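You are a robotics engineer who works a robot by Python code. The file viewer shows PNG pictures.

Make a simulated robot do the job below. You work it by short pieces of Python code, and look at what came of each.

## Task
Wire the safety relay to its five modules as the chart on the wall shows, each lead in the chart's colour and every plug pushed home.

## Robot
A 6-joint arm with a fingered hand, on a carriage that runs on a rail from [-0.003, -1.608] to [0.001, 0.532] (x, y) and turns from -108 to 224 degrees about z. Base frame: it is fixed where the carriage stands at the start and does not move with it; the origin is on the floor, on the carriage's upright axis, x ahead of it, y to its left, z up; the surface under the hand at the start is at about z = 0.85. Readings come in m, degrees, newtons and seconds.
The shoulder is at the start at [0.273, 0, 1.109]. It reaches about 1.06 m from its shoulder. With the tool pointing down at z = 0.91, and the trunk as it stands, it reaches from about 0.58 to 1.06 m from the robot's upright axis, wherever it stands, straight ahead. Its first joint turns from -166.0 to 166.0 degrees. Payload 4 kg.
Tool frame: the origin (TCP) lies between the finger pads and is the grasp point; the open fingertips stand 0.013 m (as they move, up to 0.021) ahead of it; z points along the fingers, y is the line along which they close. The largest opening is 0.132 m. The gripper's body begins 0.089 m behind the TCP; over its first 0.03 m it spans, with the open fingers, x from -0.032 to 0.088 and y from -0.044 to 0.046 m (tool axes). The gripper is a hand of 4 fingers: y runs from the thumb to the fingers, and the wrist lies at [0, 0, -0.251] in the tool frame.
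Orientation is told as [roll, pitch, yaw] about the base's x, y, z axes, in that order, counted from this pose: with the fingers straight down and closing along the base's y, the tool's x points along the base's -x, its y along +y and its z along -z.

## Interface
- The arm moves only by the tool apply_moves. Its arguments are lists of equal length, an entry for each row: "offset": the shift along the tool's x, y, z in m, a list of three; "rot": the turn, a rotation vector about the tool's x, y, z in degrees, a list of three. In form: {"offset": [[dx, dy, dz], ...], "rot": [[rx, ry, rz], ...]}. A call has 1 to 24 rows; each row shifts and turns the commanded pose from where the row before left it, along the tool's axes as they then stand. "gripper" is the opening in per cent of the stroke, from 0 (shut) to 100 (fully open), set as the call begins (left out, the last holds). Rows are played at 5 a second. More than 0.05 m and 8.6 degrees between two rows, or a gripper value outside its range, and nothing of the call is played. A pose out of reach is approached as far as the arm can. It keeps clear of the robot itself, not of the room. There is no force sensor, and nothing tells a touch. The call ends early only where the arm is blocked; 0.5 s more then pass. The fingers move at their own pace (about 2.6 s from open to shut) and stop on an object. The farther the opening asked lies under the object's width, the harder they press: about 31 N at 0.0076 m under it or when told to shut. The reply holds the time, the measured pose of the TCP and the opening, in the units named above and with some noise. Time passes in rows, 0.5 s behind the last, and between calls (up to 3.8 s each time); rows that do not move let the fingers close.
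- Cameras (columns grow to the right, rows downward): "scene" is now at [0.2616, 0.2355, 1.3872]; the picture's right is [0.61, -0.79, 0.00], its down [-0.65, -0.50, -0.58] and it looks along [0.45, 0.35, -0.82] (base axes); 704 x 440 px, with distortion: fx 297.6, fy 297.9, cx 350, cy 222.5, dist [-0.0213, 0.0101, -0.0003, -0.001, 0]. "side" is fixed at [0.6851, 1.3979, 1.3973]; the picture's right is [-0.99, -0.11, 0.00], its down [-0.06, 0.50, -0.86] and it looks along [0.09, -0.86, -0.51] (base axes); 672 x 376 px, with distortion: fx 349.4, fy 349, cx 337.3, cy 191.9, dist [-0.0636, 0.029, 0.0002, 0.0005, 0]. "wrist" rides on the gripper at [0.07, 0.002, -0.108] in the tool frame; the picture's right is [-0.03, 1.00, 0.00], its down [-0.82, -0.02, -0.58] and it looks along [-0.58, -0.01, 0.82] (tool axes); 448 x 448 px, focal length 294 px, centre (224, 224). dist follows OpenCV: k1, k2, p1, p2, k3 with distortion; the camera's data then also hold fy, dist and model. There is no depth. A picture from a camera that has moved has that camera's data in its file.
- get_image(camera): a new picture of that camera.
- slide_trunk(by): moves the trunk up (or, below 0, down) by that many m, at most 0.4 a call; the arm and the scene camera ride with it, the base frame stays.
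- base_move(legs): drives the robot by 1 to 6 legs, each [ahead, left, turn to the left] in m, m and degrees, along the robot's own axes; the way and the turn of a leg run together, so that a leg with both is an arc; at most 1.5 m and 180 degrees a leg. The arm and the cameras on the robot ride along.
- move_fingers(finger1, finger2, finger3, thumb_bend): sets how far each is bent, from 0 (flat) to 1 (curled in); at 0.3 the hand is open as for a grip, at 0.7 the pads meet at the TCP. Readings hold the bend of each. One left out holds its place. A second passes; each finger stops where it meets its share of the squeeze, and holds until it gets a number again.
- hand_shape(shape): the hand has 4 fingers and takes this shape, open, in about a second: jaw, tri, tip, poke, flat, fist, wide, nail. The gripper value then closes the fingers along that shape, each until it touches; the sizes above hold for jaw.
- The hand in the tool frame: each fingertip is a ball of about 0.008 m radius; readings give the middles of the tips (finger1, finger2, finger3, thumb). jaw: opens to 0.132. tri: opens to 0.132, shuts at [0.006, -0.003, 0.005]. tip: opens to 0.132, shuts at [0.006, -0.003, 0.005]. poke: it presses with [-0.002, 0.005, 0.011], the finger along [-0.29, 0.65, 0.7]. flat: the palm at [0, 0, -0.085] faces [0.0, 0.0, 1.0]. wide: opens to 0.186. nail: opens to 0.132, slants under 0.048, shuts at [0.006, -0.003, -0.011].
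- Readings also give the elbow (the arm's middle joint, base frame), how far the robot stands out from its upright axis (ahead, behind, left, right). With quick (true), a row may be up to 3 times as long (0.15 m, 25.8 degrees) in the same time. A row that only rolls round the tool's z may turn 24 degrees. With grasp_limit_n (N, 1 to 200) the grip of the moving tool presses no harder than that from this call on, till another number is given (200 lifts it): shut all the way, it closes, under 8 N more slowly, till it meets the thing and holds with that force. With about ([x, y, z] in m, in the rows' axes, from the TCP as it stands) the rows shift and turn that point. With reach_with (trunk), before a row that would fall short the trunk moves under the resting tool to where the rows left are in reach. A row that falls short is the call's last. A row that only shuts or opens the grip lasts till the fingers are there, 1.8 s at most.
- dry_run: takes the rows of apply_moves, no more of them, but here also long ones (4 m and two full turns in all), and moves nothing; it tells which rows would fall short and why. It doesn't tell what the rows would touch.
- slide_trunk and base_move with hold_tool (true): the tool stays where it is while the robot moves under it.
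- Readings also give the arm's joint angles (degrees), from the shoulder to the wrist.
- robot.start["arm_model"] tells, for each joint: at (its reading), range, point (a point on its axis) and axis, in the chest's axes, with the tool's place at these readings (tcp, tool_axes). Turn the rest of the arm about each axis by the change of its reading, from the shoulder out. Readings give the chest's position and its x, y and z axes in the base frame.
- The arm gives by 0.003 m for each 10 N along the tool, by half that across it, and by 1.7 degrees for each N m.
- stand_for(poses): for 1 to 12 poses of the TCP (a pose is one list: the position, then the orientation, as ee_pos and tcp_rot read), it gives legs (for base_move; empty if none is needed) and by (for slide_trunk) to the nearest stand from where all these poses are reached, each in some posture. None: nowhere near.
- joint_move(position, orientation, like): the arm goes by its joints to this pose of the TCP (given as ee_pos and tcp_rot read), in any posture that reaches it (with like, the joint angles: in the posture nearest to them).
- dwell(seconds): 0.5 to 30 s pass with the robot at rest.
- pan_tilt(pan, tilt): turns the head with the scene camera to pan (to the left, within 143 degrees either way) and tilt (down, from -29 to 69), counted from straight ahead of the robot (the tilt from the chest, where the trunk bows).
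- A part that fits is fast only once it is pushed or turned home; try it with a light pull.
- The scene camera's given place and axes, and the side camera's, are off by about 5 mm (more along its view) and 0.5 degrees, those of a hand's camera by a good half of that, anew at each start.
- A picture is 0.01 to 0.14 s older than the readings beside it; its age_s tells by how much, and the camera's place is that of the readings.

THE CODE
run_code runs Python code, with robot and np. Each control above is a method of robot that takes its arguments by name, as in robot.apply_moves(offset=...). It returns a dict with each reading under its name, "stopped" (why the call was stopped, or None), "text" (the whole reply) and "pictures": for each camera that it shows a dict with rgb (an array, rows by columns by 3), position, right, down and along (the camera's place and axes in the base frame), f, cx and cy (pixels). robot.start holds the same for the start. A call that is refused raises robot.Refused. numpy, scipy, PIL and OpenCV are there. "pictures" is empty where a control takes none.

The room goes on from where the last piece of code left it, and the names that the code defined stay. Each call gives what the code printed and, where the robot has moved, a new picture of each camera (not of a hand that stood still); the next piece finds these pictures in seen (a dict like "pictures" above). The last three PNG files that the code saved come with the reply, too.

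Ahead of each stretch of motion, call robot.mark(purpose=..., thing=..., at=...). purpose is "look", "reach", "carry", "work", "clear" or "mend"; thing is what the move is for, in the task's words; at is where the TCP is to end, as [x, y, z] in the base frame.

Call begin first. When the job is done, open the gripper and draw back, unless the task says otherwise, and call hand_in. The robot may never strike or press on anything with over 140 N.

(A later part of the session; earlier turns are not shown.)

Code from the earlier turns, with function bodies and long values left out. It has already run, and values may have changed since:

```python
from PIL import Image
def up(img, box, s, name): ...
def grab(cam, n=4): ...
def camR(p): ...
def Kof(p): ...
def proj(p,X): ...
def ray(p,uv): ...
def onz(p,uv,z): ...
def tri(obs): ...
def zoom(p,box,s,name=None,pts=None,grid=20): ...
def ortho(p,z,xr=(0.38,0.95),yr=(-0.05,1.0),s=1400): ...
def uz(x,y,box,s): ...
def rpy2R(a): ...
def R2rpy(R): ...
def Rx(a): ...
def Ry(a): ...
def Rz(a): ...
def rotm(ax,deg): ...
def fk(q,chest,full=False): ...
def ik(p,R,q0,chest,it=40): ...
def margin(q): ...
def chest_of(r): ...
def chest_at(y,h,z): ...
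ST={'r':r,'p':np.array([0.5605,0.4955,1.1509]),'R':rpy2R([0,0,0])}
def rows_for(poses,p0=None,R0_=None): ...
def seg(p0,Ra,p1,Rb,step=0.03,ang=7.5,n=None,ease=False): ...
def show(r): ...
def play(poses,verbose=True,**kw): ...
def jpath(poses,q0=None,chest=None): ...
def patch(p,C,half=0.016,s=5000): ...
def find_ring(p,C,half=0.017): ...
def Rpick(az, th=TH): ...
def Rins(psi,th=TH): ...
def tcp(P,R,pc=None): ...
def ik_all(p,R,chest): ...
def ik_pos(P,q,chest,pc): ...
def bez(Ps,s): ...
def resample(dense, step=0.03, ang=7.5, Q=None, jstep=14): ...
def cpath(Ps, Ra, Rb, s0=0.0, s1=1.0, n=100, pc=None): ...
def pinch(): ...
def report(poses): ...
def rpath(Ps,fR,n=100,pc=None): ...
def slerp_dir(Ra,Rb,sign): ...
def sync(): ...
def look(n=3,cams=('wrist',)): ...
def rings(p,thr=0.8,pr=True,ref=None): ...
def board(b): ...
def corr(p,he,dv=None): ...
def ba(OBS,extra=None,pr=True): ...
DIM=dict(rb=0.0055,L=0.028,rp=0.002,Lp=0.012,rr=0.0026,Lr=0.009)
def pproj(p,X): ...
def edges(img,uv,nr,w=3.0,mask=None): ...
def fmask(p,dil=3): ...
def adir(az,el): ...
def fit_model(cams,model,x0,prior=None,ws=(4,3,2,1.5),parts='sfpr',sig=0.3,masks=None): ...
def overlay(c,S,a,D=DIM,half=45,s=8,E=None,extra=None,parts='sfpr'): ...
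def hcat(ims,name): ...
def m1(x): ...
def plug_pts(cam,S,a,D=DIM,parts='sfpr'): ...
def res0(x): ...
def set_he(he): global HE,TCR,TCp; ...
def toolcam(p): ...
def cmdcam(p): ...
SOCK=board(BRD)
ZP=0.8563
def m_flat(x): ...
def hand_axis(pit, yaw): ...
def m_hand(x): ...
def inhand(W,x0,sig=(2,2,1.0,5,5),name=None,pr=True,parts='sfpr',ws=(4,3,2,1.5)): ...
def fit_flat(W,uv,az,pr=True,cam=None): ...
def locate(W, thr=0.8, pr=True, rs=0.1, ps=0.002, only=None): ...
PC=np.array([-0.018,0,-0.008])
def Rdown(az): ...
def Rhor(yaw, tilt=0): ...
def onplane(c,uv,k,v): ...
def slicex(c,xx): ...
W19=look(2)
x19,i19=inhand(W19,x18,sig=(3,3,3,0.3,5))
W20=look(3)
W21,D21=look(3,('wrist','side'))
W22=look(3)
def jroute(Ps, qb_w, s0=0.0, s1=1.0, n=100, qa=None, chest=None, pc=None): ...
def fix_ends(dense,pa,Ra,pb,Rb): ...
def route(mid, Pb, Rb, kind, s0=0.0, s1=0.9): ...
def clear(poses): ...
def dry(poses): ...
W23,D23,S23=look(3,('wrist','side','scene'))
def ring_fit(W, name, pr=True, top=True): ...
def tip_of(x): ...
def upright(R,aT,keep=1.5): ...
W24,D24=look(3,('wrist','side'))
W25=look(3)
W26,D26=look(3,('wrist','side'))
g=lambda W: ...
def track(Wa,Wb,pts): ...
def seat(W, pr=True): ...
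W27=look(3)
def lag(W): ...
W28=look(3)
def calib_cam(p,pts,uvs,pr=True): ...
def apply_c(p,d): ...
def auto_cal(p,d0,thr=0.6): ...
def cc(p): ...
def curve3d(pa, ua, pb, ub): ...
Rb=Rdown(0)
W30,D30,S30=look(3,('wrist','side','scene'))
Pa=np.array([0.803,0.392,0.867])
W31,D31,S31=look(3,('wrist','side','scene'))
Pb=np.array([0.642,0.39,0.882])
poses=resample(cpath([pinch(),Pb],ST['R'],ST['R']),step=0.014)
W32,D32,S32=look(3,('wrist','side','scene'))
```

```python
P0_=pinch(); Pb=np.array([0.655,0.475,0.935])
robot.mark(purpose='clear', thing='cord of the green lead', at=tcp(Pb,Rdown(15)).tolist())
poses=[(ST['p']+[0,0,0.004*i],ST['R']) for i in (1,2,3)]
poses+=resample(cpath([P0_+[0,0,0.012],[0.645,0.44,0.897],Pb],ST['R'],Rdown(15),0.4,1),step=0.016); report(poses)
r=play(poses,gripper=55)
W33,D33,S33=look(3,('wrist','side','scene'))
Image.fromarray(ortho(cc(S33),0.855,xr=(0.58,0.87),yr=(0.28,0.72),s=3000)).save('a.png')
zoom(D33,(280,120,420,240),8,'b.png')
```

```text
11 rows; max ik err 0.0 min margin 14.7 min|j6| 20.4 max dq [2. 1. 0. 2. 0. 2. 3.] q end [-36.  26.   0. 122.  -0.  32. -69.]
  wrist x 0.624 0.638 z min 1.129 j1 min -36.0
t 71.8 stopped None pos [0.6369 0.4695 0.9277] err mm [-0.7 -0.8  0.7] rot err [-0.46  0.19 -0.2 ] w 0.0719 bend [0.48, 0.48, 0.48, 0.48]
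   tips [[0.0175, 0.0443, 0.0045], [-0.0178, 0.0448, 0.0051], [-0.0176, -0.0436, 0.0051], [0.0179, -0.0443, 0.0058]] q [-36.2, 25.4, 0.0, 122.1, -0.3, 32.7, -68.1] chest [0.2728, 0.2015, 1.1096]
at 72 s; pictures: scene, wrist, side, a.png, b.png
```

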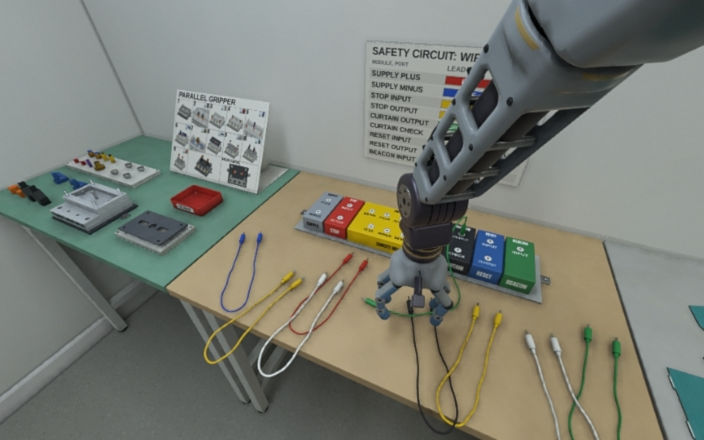

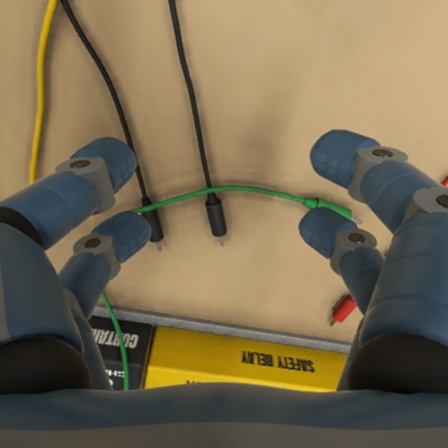

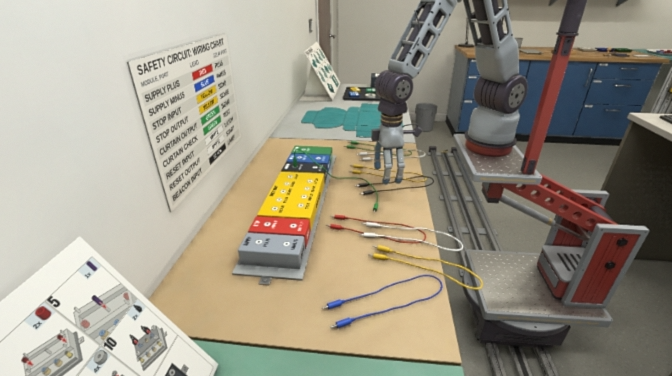

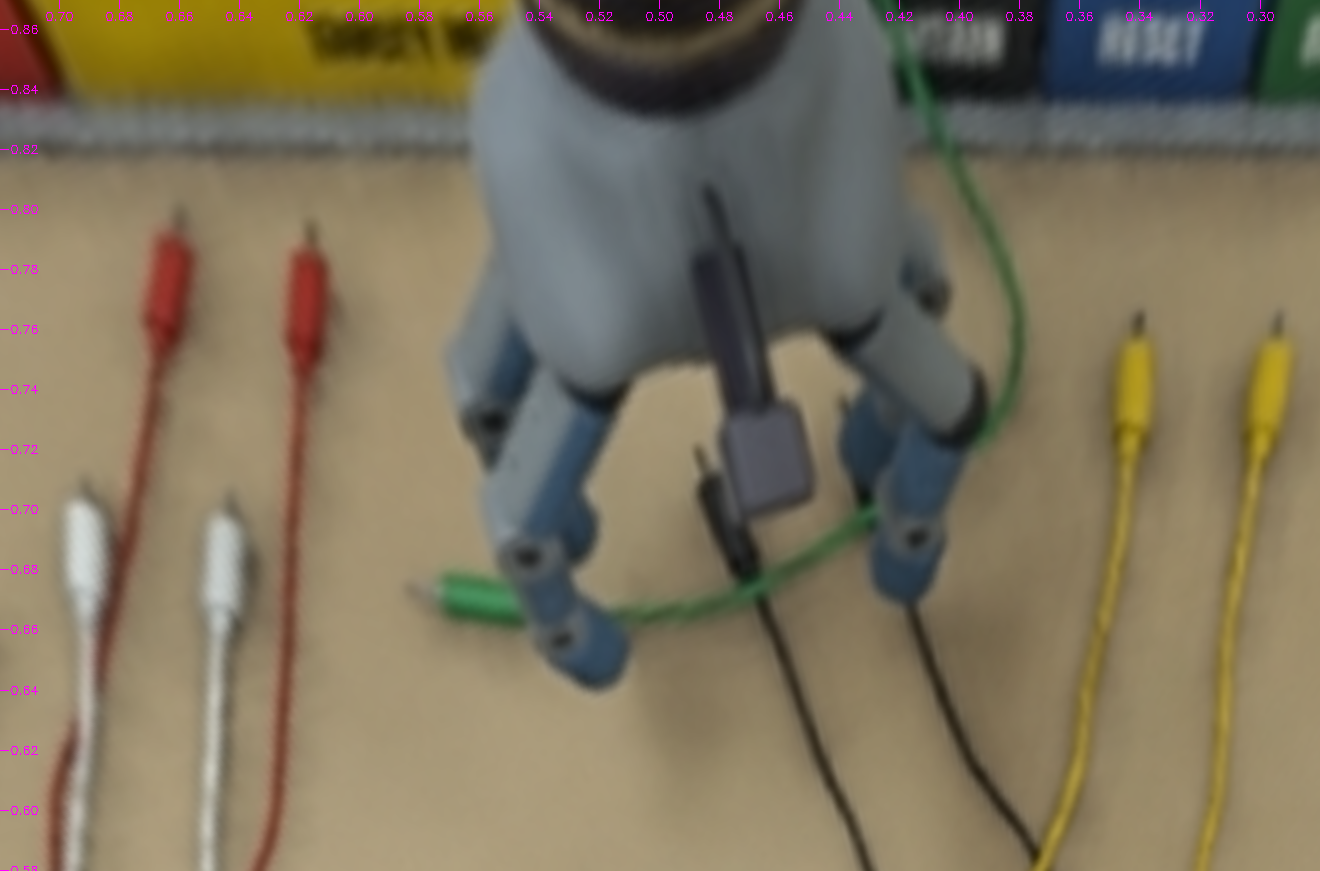

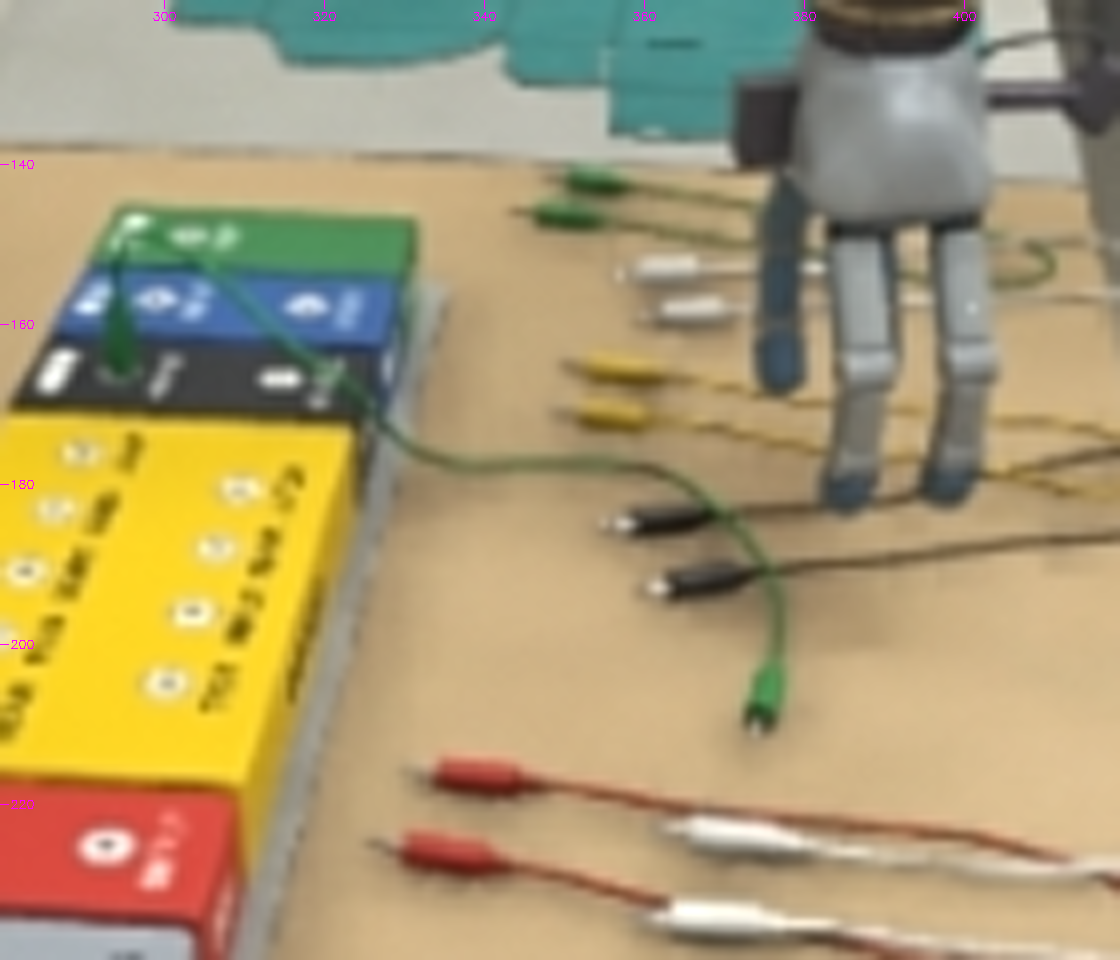

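```python
GG=0.0205
def hover(S,az,thing,mid=None,kind=None,z=0.89,grip=14,go=True):
    Pg=np.array(S)-GG*adir(az,0); Pb=np.r_[Pg[:2],z]; Rb=Rdown(az)
    if kind: poses,sol=route(mid,Pb,Rb,kind,s1=0.85)
    else:
        P0_=pinch(); mid=mid or [np.r_[Pb[:2],max(P0_[2],z)]]
        poses=resample(cpath([P0_]+list(mid)+[Pb],ST['R'],Rb,0,0.85),ang=8.3)
    report(poses); clear(poses)
    if not go: return poses
    robot.mark(purpose='reach', thing=thing, at=poses[-1][0].tolist())
    play(poses,gripper=grip)
    W=look(3); c=cmdcam(W); S2,az2,im=fit_flat(W,pproj(c,np.r_[S[:2],ZP][None])[0],az)
    hcat([im,zoom(W,(60,60,390,390),2)],'a.png'); return W,S2,az2
W34,S,az=hover([0.6725,0.572,ZP],83,'green lead, second plug')
```

```text
11 rows; max ik err 0.0 min margin 25.5 min|j6| 32.4 max dq [1. 1. 0. 2. 0. 1. 7.] q end [ -40.   36.    0.  112.   -0.   32. -133.]
  wrist x 0.639 0.668 z min 1.133 j1 min -40.0
  clearance mm [80 79 78 75 72 68 64 58 52 44 35] x max 0.731
t 74.4 stopped None pos [0.6681 0.5329 0.8825] err mm [ 0.3 -0.9  0.5] rot err [-0.29  0.14 -0.2 ] w 0.0189 bend [0.7, 0.7, 0.7, 0.54]
   tips [[0.018, 0.0167, -0.0108], [-0.0183, 0.0167, -0.0108], [-0.0174, -0.0173, -0.0115], [0.0183, -0.0167, -0.0108]] q [-39.8, 35.9, 0.0, 111.7, -0.3, 32.7, -132.5] chest [0.2727, 0.2015, 1.1096]
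flat [669.47 571.96  81.36] rms 0.25 | free z [669.4  571.44 857.04  81.35] 0.23
at 74 s; pictures: scene, wrist, side, a.png
```

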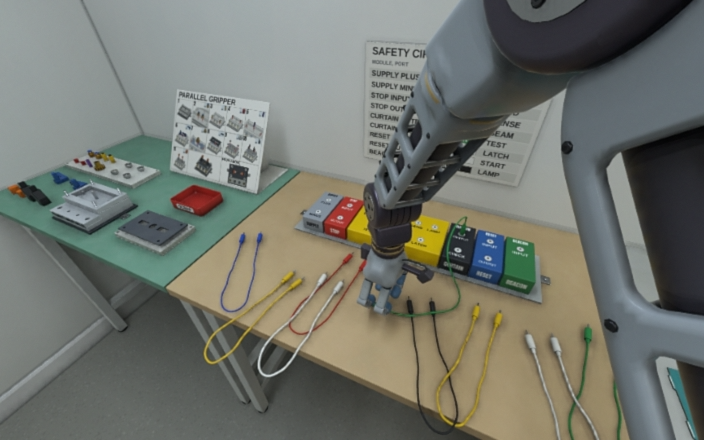

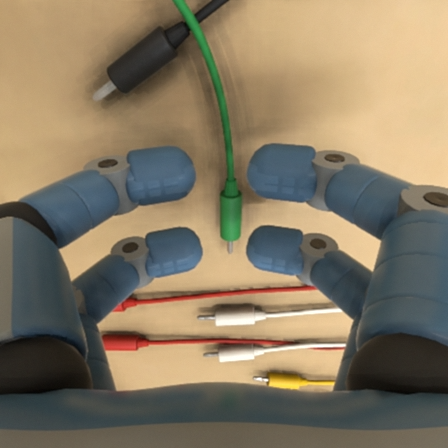

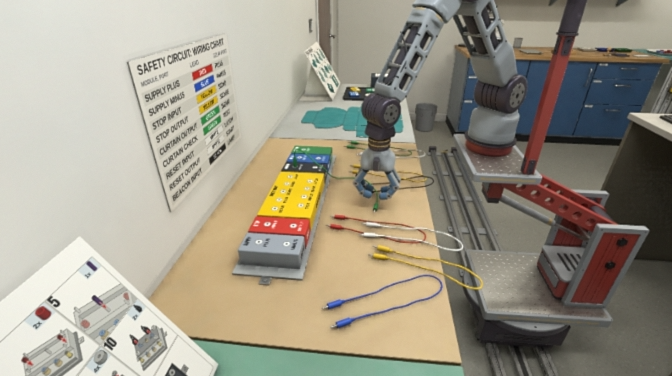

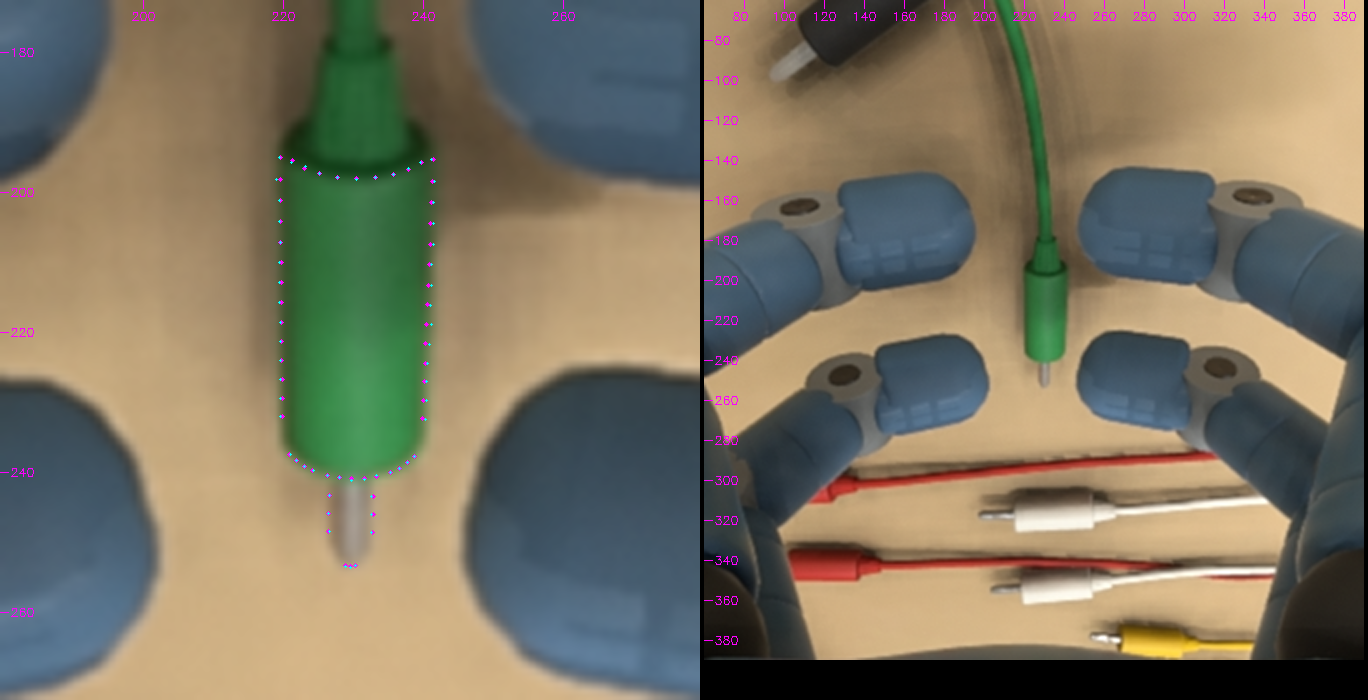

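```python
def descend(S,az,thing,off=0.0,zt=0.8458,g=None):
    a=adir(az,0); lat=np.array([-a[1],a[0],0]); Pg=S-(g or GG)*a+off*lat; Pg[2]=zt+0.008
    P0_=pinch()
    poses=resample(cpath([P0_,np.r_[Pg[:2],P0_[2]-0.006],np.r_[Pg[:2],0.87],Pg],ST['R'],Rdown(az),0,0.5),step=0.009)
    robot.mark(purpose='reach', thing=thing, at=poses[-1][0].tolist())
    play(poses); W=look(2); lag(W)
    x,im=inhand(W,[(g or GG)*1e3,-off*1e3,-1,-90,0],sig=(3,3,1.5,0.3,5)); return W,x,im
def close_lift(x0,thing,n=5):
    poses=[(ST['p'],ST['R'])]*2+[(ST['p']+[0,0,0.008*i],ST['R']) for i in range(1,n+1)]
    robot.mark(purpose='carry', thing=thing, at=poses[-1][0].tolist())
    play(poses,gripper=0,grasp_limit_n=5); W=look(3)
    x0=np.array(x0); x0[1]=0; x0[2]=-1.3
    x,im=inhand(W,x0,sig=(3,3,0.7,6,6)); return W,x,im
W35,x35,i35=descend(S,az,'green lead, second plug')
if abs(x35[1])<2:
    W36,x36,i36=close_lift(x35,'green lead, second plug'); hcat([i35,i36],'a.png')
```

```text
t 75.9 stopped None pos [0.6644 0.5324 0.8471] err mm [ 0.7 -1.5  1.3] rot err [-0.1   0.01  0.14] w 0.0188 bend [0.7, 0.7, 0.7, 0.54]
   tips [[0.018, 0.0167, -0.0108], [-0.0183, 0.0167, -0.0108], [-0.0174, -0.0173, -0.0115], [0.0183, -0.0167, -0.0108]] q [-40.1, 39.6, 0.0, 112.4, -0.4, 28.2, -130.9] chest [0.2726, 0.2015, 1.1096]
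lag mm [ 0.3 -1.3  0.7]
in hand g,y,h,pitch,yaw [ 18.38  -0.15  -3.89 -89.49  -0.31] sd [0.45 0.03 0.45 0.29 0.15] rms 0.24 tip [-50.42  -0.33 -11.6 ]
t 77.8 stopped None pos [0.6654 0.5332 0.8845] err mm [ 1.7 -0.7 -1.3] rot err [-0.1   0.01  0.14] w 0.0 bend [0.75, 0.75, 0.75, 0.61]
   tips [[0.0188, 0.0063, -0.0095], [-0.0177, 0.0084, -0.0129], [-0.0174, -0.0078, -0.0139], [0.0182, -0.0078, -0.0098]] q [-40.1, 35.3, 0.0, 112.1, -0.3, 32.7, -131.0] chest [0.2728, 0.2016, 1.1095]
in hand g,y,h,pitch,yaw [ 23.26   2.69  -2.95 -76.92  -6.28] sd [4.02 0.64 2.3  0.65 1.13] rms 0.69 tip [-54.74  -1.38  -2.49]
at 78 s; pictures: scene, wrist, side, a.png
```

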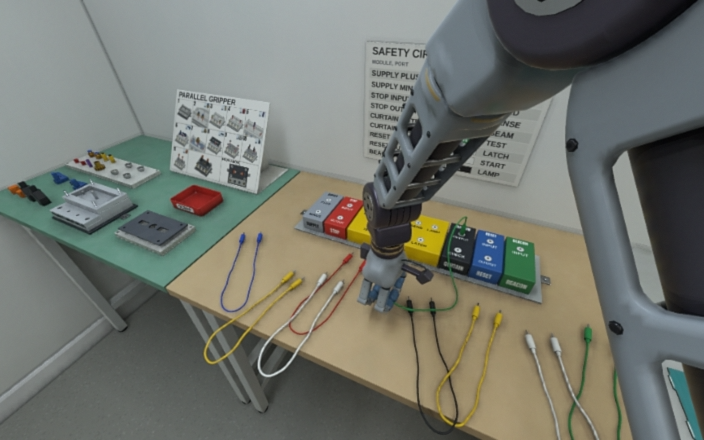

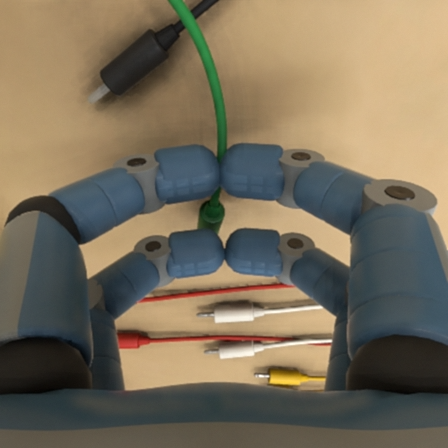

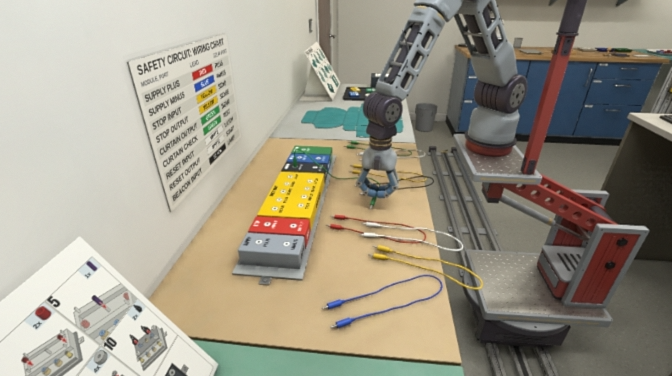

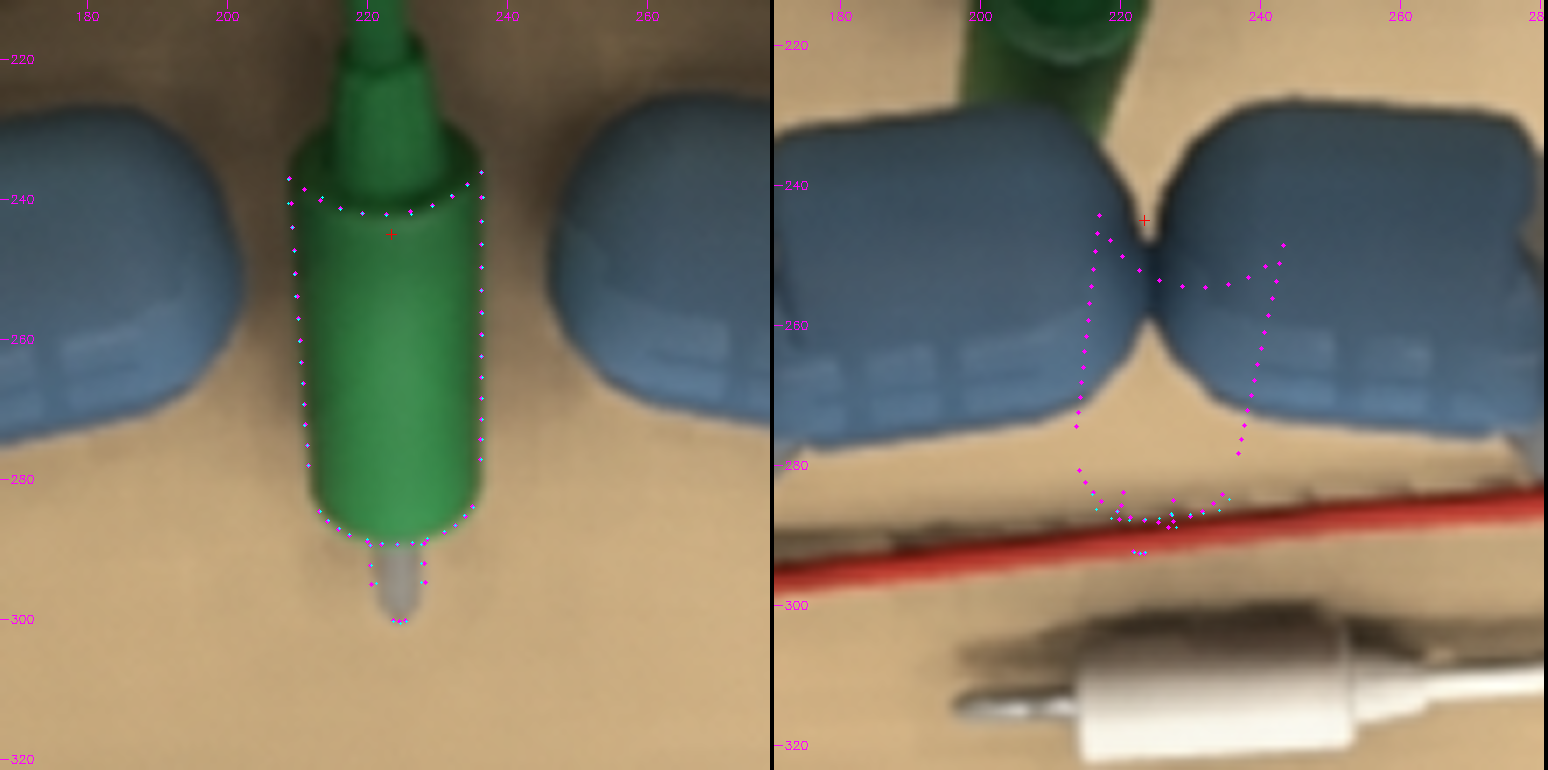

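```python
robot.mark(purpose='mend', thing='green lead, second plug', at=(ST['p']+[0,0,-0.022]).tolist())
poses=[(ST['p']+[0,0,-0.0075*i],ST['R']) for i in range(1,4)]
r=play(poses)
r=play([(ST['p'],ST['R'])],gripper=17)
W37=look(3)
zoom(W37,(120,120,330,330),4,'a.png')
```

```text
t 79.0 stopped None pos [0.6622 0.5327 0.8628] err mm [-1.5 -1.2 -0.5] rot err [-0.1   0.01  0.14] w 0.0 bend [0.75, 0.75, 0.75, 0.61]
   tips [[0.0188, 0.0063, -0.0095], [-0.0177, 0.0084, -0.0129], [-0.0187, -0.0073, -0.0134], [0.0182, -0.0078, -0.0098]] q [-40.1, 37.7, 0.0, 112.4, -0.3, 30.1, -130.9] chest [0.2727, 0.2015, 1.1096]
t 80.2 stopped None pos [0.6624 0.5328 0.8629] err mm [-1.3 -1.1 -0.4] rot err [-0.1   0.01  0.14] w 0.0228 bend [0.69, 0.69, 0.69, 0.52]
   tips [[0.0178, 0.0183, -0.0114], [-0.018, 0.0183, -0.0109], [-0.0172, -0.0195, -0.0104], [0.0182, -0.0199, -0.0107]] q [-40.1, 37.7, 0.0, 112.4, -0.3, 30.1, -130.9] chest [0.2728, 0.2015, 1.1096]
at 80 s; pictures: scene, wrist, side, a.png
```

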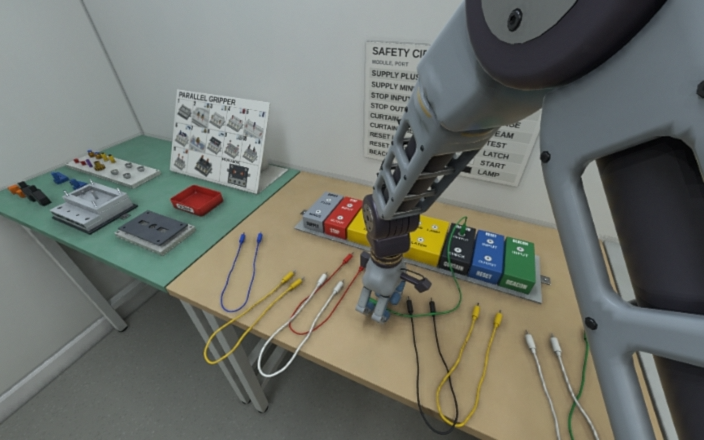

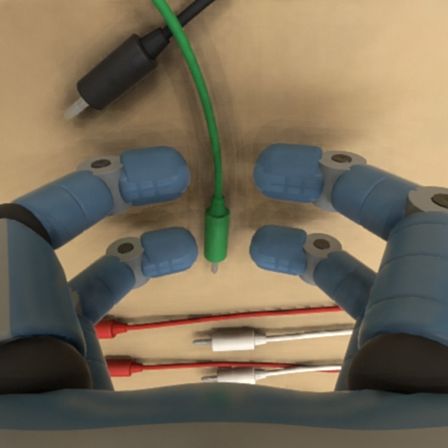

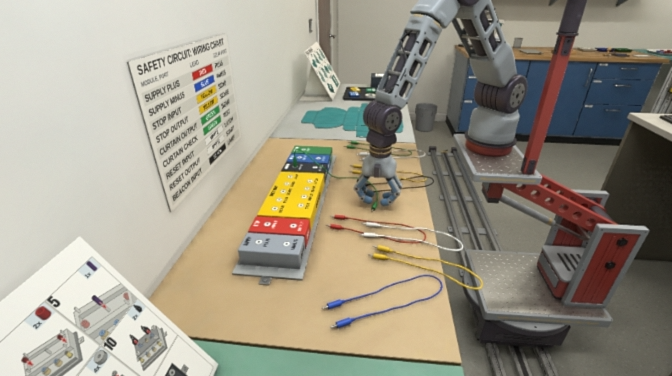

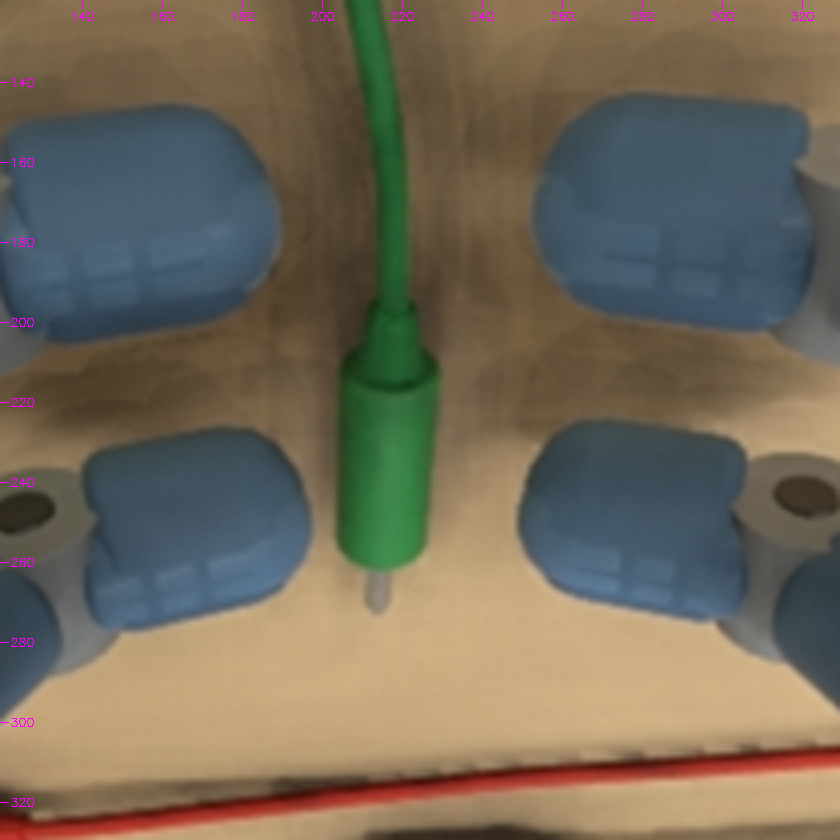

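```python
S,az,im=fit_flat(W37,(215,256),76)
def descend(S,az,thing,off=0.0,zt=0.8453,g=None,**kw):
    a=adir(az,0); lat=np.array([-a[1],a[0],0]); Pg=S-(g or GG)*a+off*lat; Pg[2]=zt+0.008
    P0_=pinch()
    poses=resample(cpath([P0_,np.r_[Pg[:2],P0_[2]-0.002],np.r_[Pg[:2],min(0.872,P0_[2]-0.003)],Pg],ST['R'],Rdown(az),0,0.5),step=0.009)
    robot.mark(purpose='reach', thing=thing, at=poses[-1][0].tolist())
    play(poses,**kw); W=look(2); lag(W)
    x,im=inhand(W,[(g or GG)*1e3,-off*1e3,-1.3,-90,0],sig=(3,3,0.4,0.3,5)); return W,x,im
def shut(x0):
    r=play([(ST['p'],ST['R'])]*2,gripper=0,grasp_limit_n=5); W=look(2)
    x,im=inhand(W,x0,sig=(3,3,0.4,3,6)); t=r['fingertips']; gap=t[1][1]-t[2][1]; print('front gap',round(gap*1e3,1)); return W,x,im,gap
def lift(x0,thing,n=5):
    poses=[(ST['p']+[0,0,0.008*i],ST['R']) for i in range(1,n+1)]
    robot.mark(purpose='carry', thing=thing, at=poses[-1][0].tolist())
    r=play(poses); W=look(3); x,im=inhand(W,x0,sig=(3,3,0.5,6,6)); t=r['fingertips']; gap=t[1][1]-t[2][1]; print('front gap',round(gap*1e3,1)); return W,x,im,gap
W38,x38,i38=descend(S,az,'green lead, second plug',gripper=14)
W39,x39,i39,gap=shut(x38); ims=[i38,i39]
if 0.021<gap<0.0285:
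    W40,x40,i40,gap=lift(x39,'green lead, second plug'); ims.append(i40)
hcat([i[100:680,130:640] for i in ims],'a.png')
```

```text
flat [674.37 569.56  76.56] rms 0.49 | free z [674.55 570.34 855.35  76.48] 0.43
t 81.4 stopped None pos [0.6654 0.5314 0.8478] err mm [-0.  -0.7  2.5] rot err [-0.07  0.12 -0.16] w 0.0182 bend [0.7, 0.71, 0.7, 0.55]
   tips [[0.0179, 0.0172, -0.0113], [-0.0175, 0.0169, -0.0115], [-0.0185, -0.0169, -0.0115], [0.0184, -0.017, -0.011]] q [-39.8, 39.5, 0.0, 112.3, -0.3, 28.3, -126.1] chest [0.2727, 0.2015, 1.1096]
lag mm [ 0.5 -1.3  2.3]
in hand g,y,h,pitch,yaw [ 17.21   0.24  -4.18 -87.21   0.3 ] sd [0.52 0.04 0.48 0.28 0.15] rms 0.5 tip [-49.37   0.4  -10.66]
t 82.4 stopped None pos [0.6652 0.5314 0.8478] err mm [-0.2 -0.7  2.5] rot err [-0.07  0.12 -0.16] w 0.0058 bend [0.75, 0.72, 0.72, 0.6]
   tips [[0.0179, 0.0083, -0.011], [-0.0176, 0.0125, -0.0114], [-0.0179, -0.014, -0.0104], [0.0179, -0.01, -0.0116]] q [-39.8, 39.5, 0.0, 112.3, -0.3, 28.3, -126.1] chest [0.2727, 0.2015, 1.1096]
in hand g,y,h,pitch,yaw [ 16.79   0.15  -4.22 -86.97  -1.34] sd [0.36 0.04 0.32 0.23 0.17] rms 0.18 tip [-48.96  -0.57 -10.58]
front gap 26.5
t 84.3 stopped None pos [0.6649 0.5321 0.8855] err mm [-0.5 -0.   0.2] rot err [-0.07  0.12 -0.06] w 0.0047 bend [0.75, 0.73, 0.73, 0.6]
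   tips [[0.0176, 0.0069, -0.0108], [-0.0179, 0.0123, -0.0118], [-0.0183, -0.0125, -0.0109], [0.0179, -0.01, -0.0116]] q [-39.9, 35.3, 0.0, 112.1, -0.2, 32.8, -126.1] chest [0.2728, 0.2016, 1.1095]
in hand g,y,h,pitch,yaw [ 17.04   0.05  -3.91 -86.14  -0.78] sd [0.55 0.06 0.49 0.31 0.22] rms 0.38 tip [-49.23  -0.38  -9.81]
front gap 24.8
at 84 s; pictures: scene, wrist, side, a.png
```

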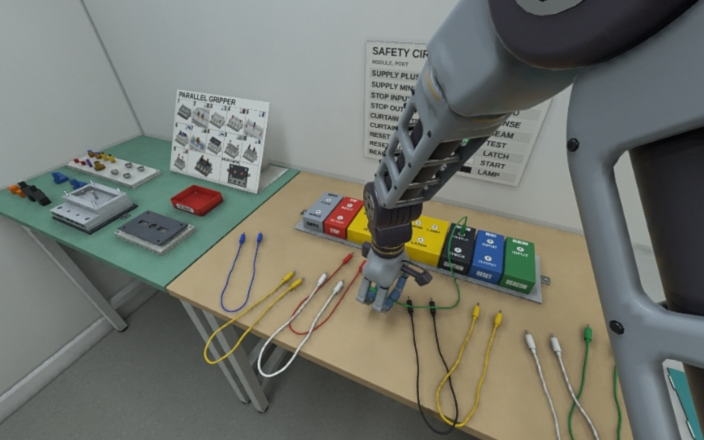

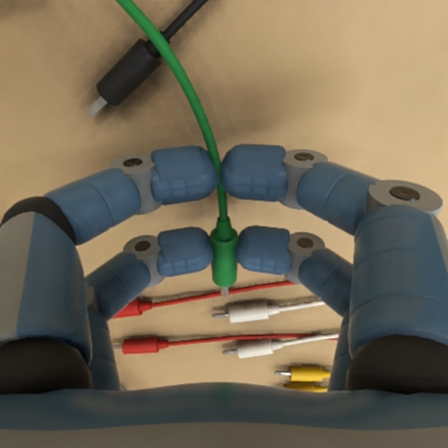

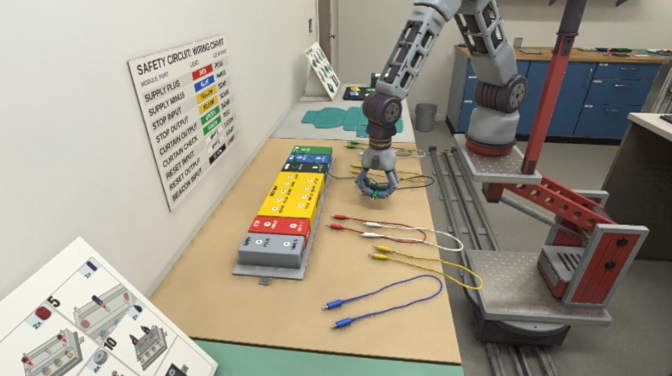

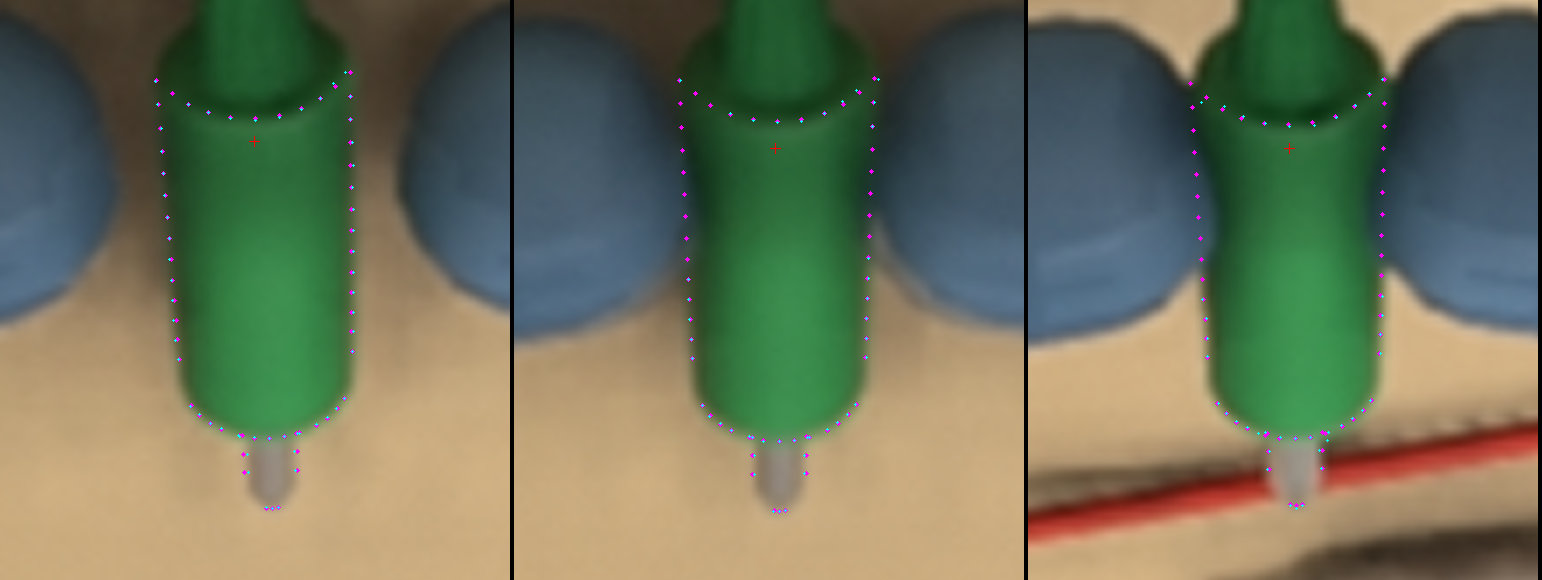

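```python
def m_hand2(x):
    S,a=m_hand(x); return S,a,dict(DIM,rb=x[5]*1e-3)
def inhand(W,x0,mode='held',pr=True,parts='sfpr',ws=(4,3,2,1.5),sp=6,**kw):
    c=toolcam(W); x0=np.r_[np.array(x0,float)[:5],5.8]
    if mode=='table': prior=lambda y:np.r_[(m_hand(y)[0][2]+0.0093)/0.00005,(y[3]+90)/2,(y[5]-5.8)/0.3,(y[0]-x0[0])/4]
    else: prior=lambda y:np.r_[(y[2]-x0[2])/0.05,(y[3]-x0[3])/sp,(y[5]-5.8)/0.3,(y[0]-x0[0])/1.5,(y[4]-x0[4])/6]
    x,sd,rms,E=fit_model([c],m_hand2,x0,prior=prior,parts=parts,ws=ws); S,a,D=m_hand2(x)
    if pr: print('in hand g,y,h,pitch,yaw,r',x.round(2),'rms',round(rms,2),'tip',((S+a*DIM['Lp'])*1e3).round(2))
    return x,overlay(c,S,a,D,E=E[0],half=45,s=6,extra=PC,parts=parts)
xa,_=inhand(W19,x19,'table')
for W in (W20,W21,W22,W23,W24): xa,_=inhand(W,xa)
for W in (W25,W26,W27,W28):
    xa,_=inhand(W,xa,parts='sfr'); Xf,_,uvc=ring_fit(W,'cur_out',pr=False)
    P,R=W['cmd']; c=toolcam(W); S_,a_=m_hand(xa)
    X3,res=None,None; d=ray(c,uvc)[0]; A=np.c_[d,-a_]; t=np.linalg.lstsq(A,S_-c['position'],rcond=None)[0]
    print('   ring by size (tool)',(R.T@(Xf-P)*1e3).round(2),'ring on plug axis',((c['position']+d*t[0])*1e3).round(2),'gap',round(t[1]*1e3,2))
print('second plug'); xb,_=inhand(W38,x38,'table'); xb,_=inhand(W39,xb); xb,im=inhand(W40,xb)
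ch=chest_of(ST['r'])
for yaw in (0,10,20):
    Rb=Rhor(yaw,3); Pb=SOCK['BEAM']+[0,0,0.05]
    print(yaw,[np.round(q).astype(int).tolist() for q in ik_all(tcp(Pb,Rb),Rb,ch)])
```

```text
in hand g,y,h,pitch,yaw,r [ 18.81   0.32  -1.26 -90.12   0.13   5.83] rms 0.37 tip [-50.81   0.39  -9.33]
in hand g,y,h,pitch,yaw,r [ 18.2   -0.18  -1.26 -89.87   1.49   5.77] rms 0.36 tip [-50.19   0.66  -9.19]
in hand g,y,h,pitch,yaw,r [ 19.04   0.    -1.26 -90.34   1.28   5.83] rms 0.32 tip [-51.02   0.74  -9.46]
in hand g,y,h,pitch,yaw,r [ 19.31  -0.24  -1.26 -90.32   1.65   5.9 ] rms 0.28 tip [-51.29   0.72  -9.44]
in hand g,y,h,pitch,yaw,r [ 19.4   -0.18  -1.26 -88.53   1.57   5.92] rms 0.45 tip [-51.41   0.73  -8.4 ]
in hand g,y,h,pitch,yaw,r [ 19.41  -0.24  -1.26 -88.57   1.4    5.93] rms 0.5 tip [-51.42   0.58  -8.42]
in hand g,y,h,pitch,yaw,r [ 18.21  -0.15  -1.26 -86.31   2.91   6.52] rms 0.26 tip [-50.18   1.48  -7.18]
   ring by size (tool) [-46.23   1.47  -9.81] ring on plug axis [-49.09   1.44  -7.25] gap 12.9
in hand g,y,h,pitch,yaw,r [ 18.59  -0.24  -1.26 -87.17   2.02   5.82] rms 0.11 tip [-50.6    0.91  -7.65]
   ring by size (tool) [-39.05   0.87 -10.19] ring on plug axis [-41.26   0.83  -8.09] gap 4.65
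in hand g,y,h,pitch,yaw,r [ 18.9    0.21  -1.26 -86.92   1.07   5.91] rms 0.09 tip [-50.91   0.83  -7.49]
   ring by size (tool) [-34.13   0.68 -11.14] ring on plug axis [-37.07   0.62  -8.23] gap 0.14
in hand g,y,h,pitch,yaw,r [ 19.45   0.27  -1.26 -86.41   1.17   5.97] rms 0.09 tip [-51.46   0.96  -7.16]
   ring by size (tool) [-35.2    0.81 -10.52] ring on plug axis [-37.74   0.76  -8.02] gap 0.25
second plug
in hand g,y,h,pitch,yaw,r [ 19.38   0.17  -1.86 -88.34   0.34   6.01] rms 0.21 tip [-51.42   0.37  -8.89]
in hand g,y,h,pitch,yaw,r [ 19.09   0.14  -1.86 -88.16  -1.34   5.95] rms 0.18 tip [-51.13  -0.63  -8.8 ]
in hand g,y,h,pitch,yaw,r [ 19.1    0.13  -1.86 -87.18  -1.09   5.92] rms 0.45 tip [-51.14  -0.5   -8.23]
0 [[-47, 61, 0, 88, 54, -67, 65], [-48, 61, 0, 88, -126, 67, -115]]
10 [[-44, 58, 0, 94, -141, 65, -107], [-44, 58, 0, 94, 39, -65, 73]]
20 [[-41, 57, 0, 98, -156, 64, -100], [-41, 57, 0, 98, 24, -64, 80]]
at 84 s; pictures: none, as the robot has not moved
```

```python
from scipy.interpolate import CubicSpline, PchipInterpolator
ZS=0.8996
def bez(Ps,s):
    if callable(Ps): return Ps(s)
    Ps=[np.array(p,float) for p in Ps]
    while len(Ps)>1: Ps=[a+(b-a)*s for a,b in zip(Ps[:-1],Ps[1:])]
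    return Ps[0]
def thru(Ps):
    Ps=np.array(Ps,float); t=np.r_[0,np.cumsum(np.linalg.norm(np.diff(Ps,axis=0),axis=1))]; cs=CubicSpline(t/t[-1],Ps,bc_type='natural'); return lambda s:cs(s)
def route2(way,Pb,Rb,kind,s0=0.,s1=0.9,step=0.035):
    ch=chest_of(ST['r']); pb=tcp(Pb,Rb)
    sol=[q for q in ik_all(pb,Rb,ch) if (q[5]<0)==(kind=='neg')][0]
    f=thru([pinch()]+list(way)+[Pb])
    # the wrist joints lead until s1, then the tool's orientation is held
    P1=f(s1); q1=ik(tcp(P1,Rb),Rb,sol,ch)[0]
    n1=int(round(100*s1)); d1,Q1=jroute(lambda u:f(u*s1),q1[4:],s0/s1,1.0,n=n1)
    d1=fix_ends(d1,ST['p'],ST['R'],tcp(P1,Rb),Rb)
    d2=[(tcp(f(s),Rb),Rb) for s in np.linspace(s1,1,101-n1)[1:]]
    dense=d1+d2; Q=np.r_[Q1,np.tile(Q1[-1],(len(d2),1))]
    return resample(dense,Q=Q,ang=8.3,step=step),sol
def over(name,xh,yaw,tilt=2.0,h=0.010):
    tipT,aT=tip_of(xh); Rb=upright(Rhor(yaw,0),aT,keep=tilt)
    tip=np.r_[SOCK[name][:2]+0.0015*adir(yaw,0)[:2],ZS+h]
    return tip-Rb@tipT+Rb@PC,Rb
Pb,Rb=over('BEAM',xb,12,tilt=0.5,h=0.012); print(Pb,R2rpy(Rb))
poses,sol=route2([[0.70,0.555,0.97],[0.82,0.59,1.045],[0.97,0.62,1.05],[1.02,0.64,1.01],[0.985,0.657,0.972]],Pb,Rb,'pos',0.03,0.6); Q=report(poses); clear(poses)
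Pp=np.array([p+R@PC for p,R in poses]); print(np.linalg.norm(Pp-np.r_[SOCK['cur_out'][:2],0.94],axis=1).round(2)); print(Pp.round(3)[::2])
```

```text
[0.9347 0.6607 0.9447] [  18.2201   86.5069 -149.7704]
26 rows; max ik err 1e-05 min margin 16.3 min|j6| 32.5 max dq [ 3.  4.  0.  6. 11.  4.  1.] q end [ -44.   59.    0.   94. -144.   64. -107.]
  wrist x 0.603 0.781 z min 0.977 j1 min -51.0
  clearance mm [ 52  68  82  95 107 118 129 138 146 151 156 161 137 117 121 123 125 124 119 113  96  69  47  25  13   8] x max 1.029
[0.29 0.29 0.28 0.28 0.27 0.27 0.26 0.26 0.25 0.25 0.24 0.24 0.24 0.23 0.23 0.23 0.23 0.23 0.24 0.24 0.25 0.26 0.26 0.25 0.25 0.25]
[[0.674 0.55  0.908]
 [0.685 0.552 0.941]
 [0.699 0.555 0.969]
 [0.721 0.561 0.993]
 [0.748 0.569 1.013]
 [0.78  0.579 1.03 ]
 [0.816 0.589 1.044]
 [0.854 0.598 1.055]
 [0.896 0.605 1.061]
 [0.95  0.616 1.056]
 [1.009 0.631 1.029]
 [0.996 0.654 0.979]
 [0.945 0.661 0.95 ]]
at 84 s; pictures: none, as the robot has not moved
```

```python
poses,sol=route2([[0.70,0.555,0.97],[0.82,0.59,1.045],[0.97,0.62,1.05],[1.02,0.64,1.015],[0.985,0.657,0.976]],Pb,Rb,'pos',0.03,0.6,step=0.026); report(poses)
robot.mark(purpose='carry', thing='green lead, second plug, to BEAM', at=poses[-1][0].tolist())
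r=play(poses,grasp_limit_n=16)
def aim(name,xh,pr=True):
    W=look(3); lag(W); x,im=inhand(W,xh); Xf,Xp,uvc=ring_fit(W,name,pr=False); c=cmdcam(W)
    hole=onz(c,uvc,ZS)[0]; tipT,aT=tip_of(x); tip=ST['p']+ST['R']@tipT
    print('hole',hole,'vs board',((hole-SOCK[name])*1e3).round(1),'ring by size z',round(Xf[2],4),'hole-tip mm',((hole-tip)*1e3).round(2),'axis',(ST['R']@aT).round(3))
    z=zoom(W,(190,255,265,345),6,pts=np.r_[pproj(c,np.array([tip,np.r_[tip[:2],ZS]])),[uvc]])
    return W,x,hole,[im,z]
W41,x41,hole,ims=aim('BEAM',xb); hcat(ims,'b.png')
D41,S41=look(2,('side','scene')); hcat([zoom(D41,(230,110,390,250),5),zoom(S41,(330,150,510,290),5)],'a.png')
```

```text
28 rows; max ik err 1e-05 min margin 16.5 min|j6| 32.5 max dq [ 3.  3.  0.  5. 11.  3.  1.] q end [ -44.   59.    0.   94. -144.   64. -107.]
  wrist x 0.603 0.78 z min 0.977 j1 min -51.0
t 90.9 stopped None pos [0.9448 0.663  0.9608] err mm [ 1.3  0.1 -1.4] rot err [-0.06 -0.14 -0.01] w 0.0016 bend [0.77, 0.74, 0.73, 0.87]
   tips [[0.0182, 0.0031, -0.0129], [-0.0182, 0.0099, -0.0117], [-0.0192, -0.0117, -0.0114], [0.0178, -0.0063, -0.0133]] q [-43.6, 59.1, 0.0, 93.9, -144.3, 64.2, -106.6] chest [0.2728, 0.2015, 1.1095]
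lag mm [ 1.4  0.2 -0.6]
in hand g,y,h,pitch,yaw,r [ 18.68   0.71  -1.86 -84.16  -3.2    5.79] rms 0.63 tip [-50.65  -1.11  -6.53]
hole [0.9307 0.6599 0.8996] vs board [-0.5  0.1 -2.6] ring by size z 0.8984 hole-tip mm [ -3.5   -1.19 -12.38] axis [ 0.035  0.045 -0.998]
at 91 s; pictures: scene, wrist, side, b.png, a.png
```

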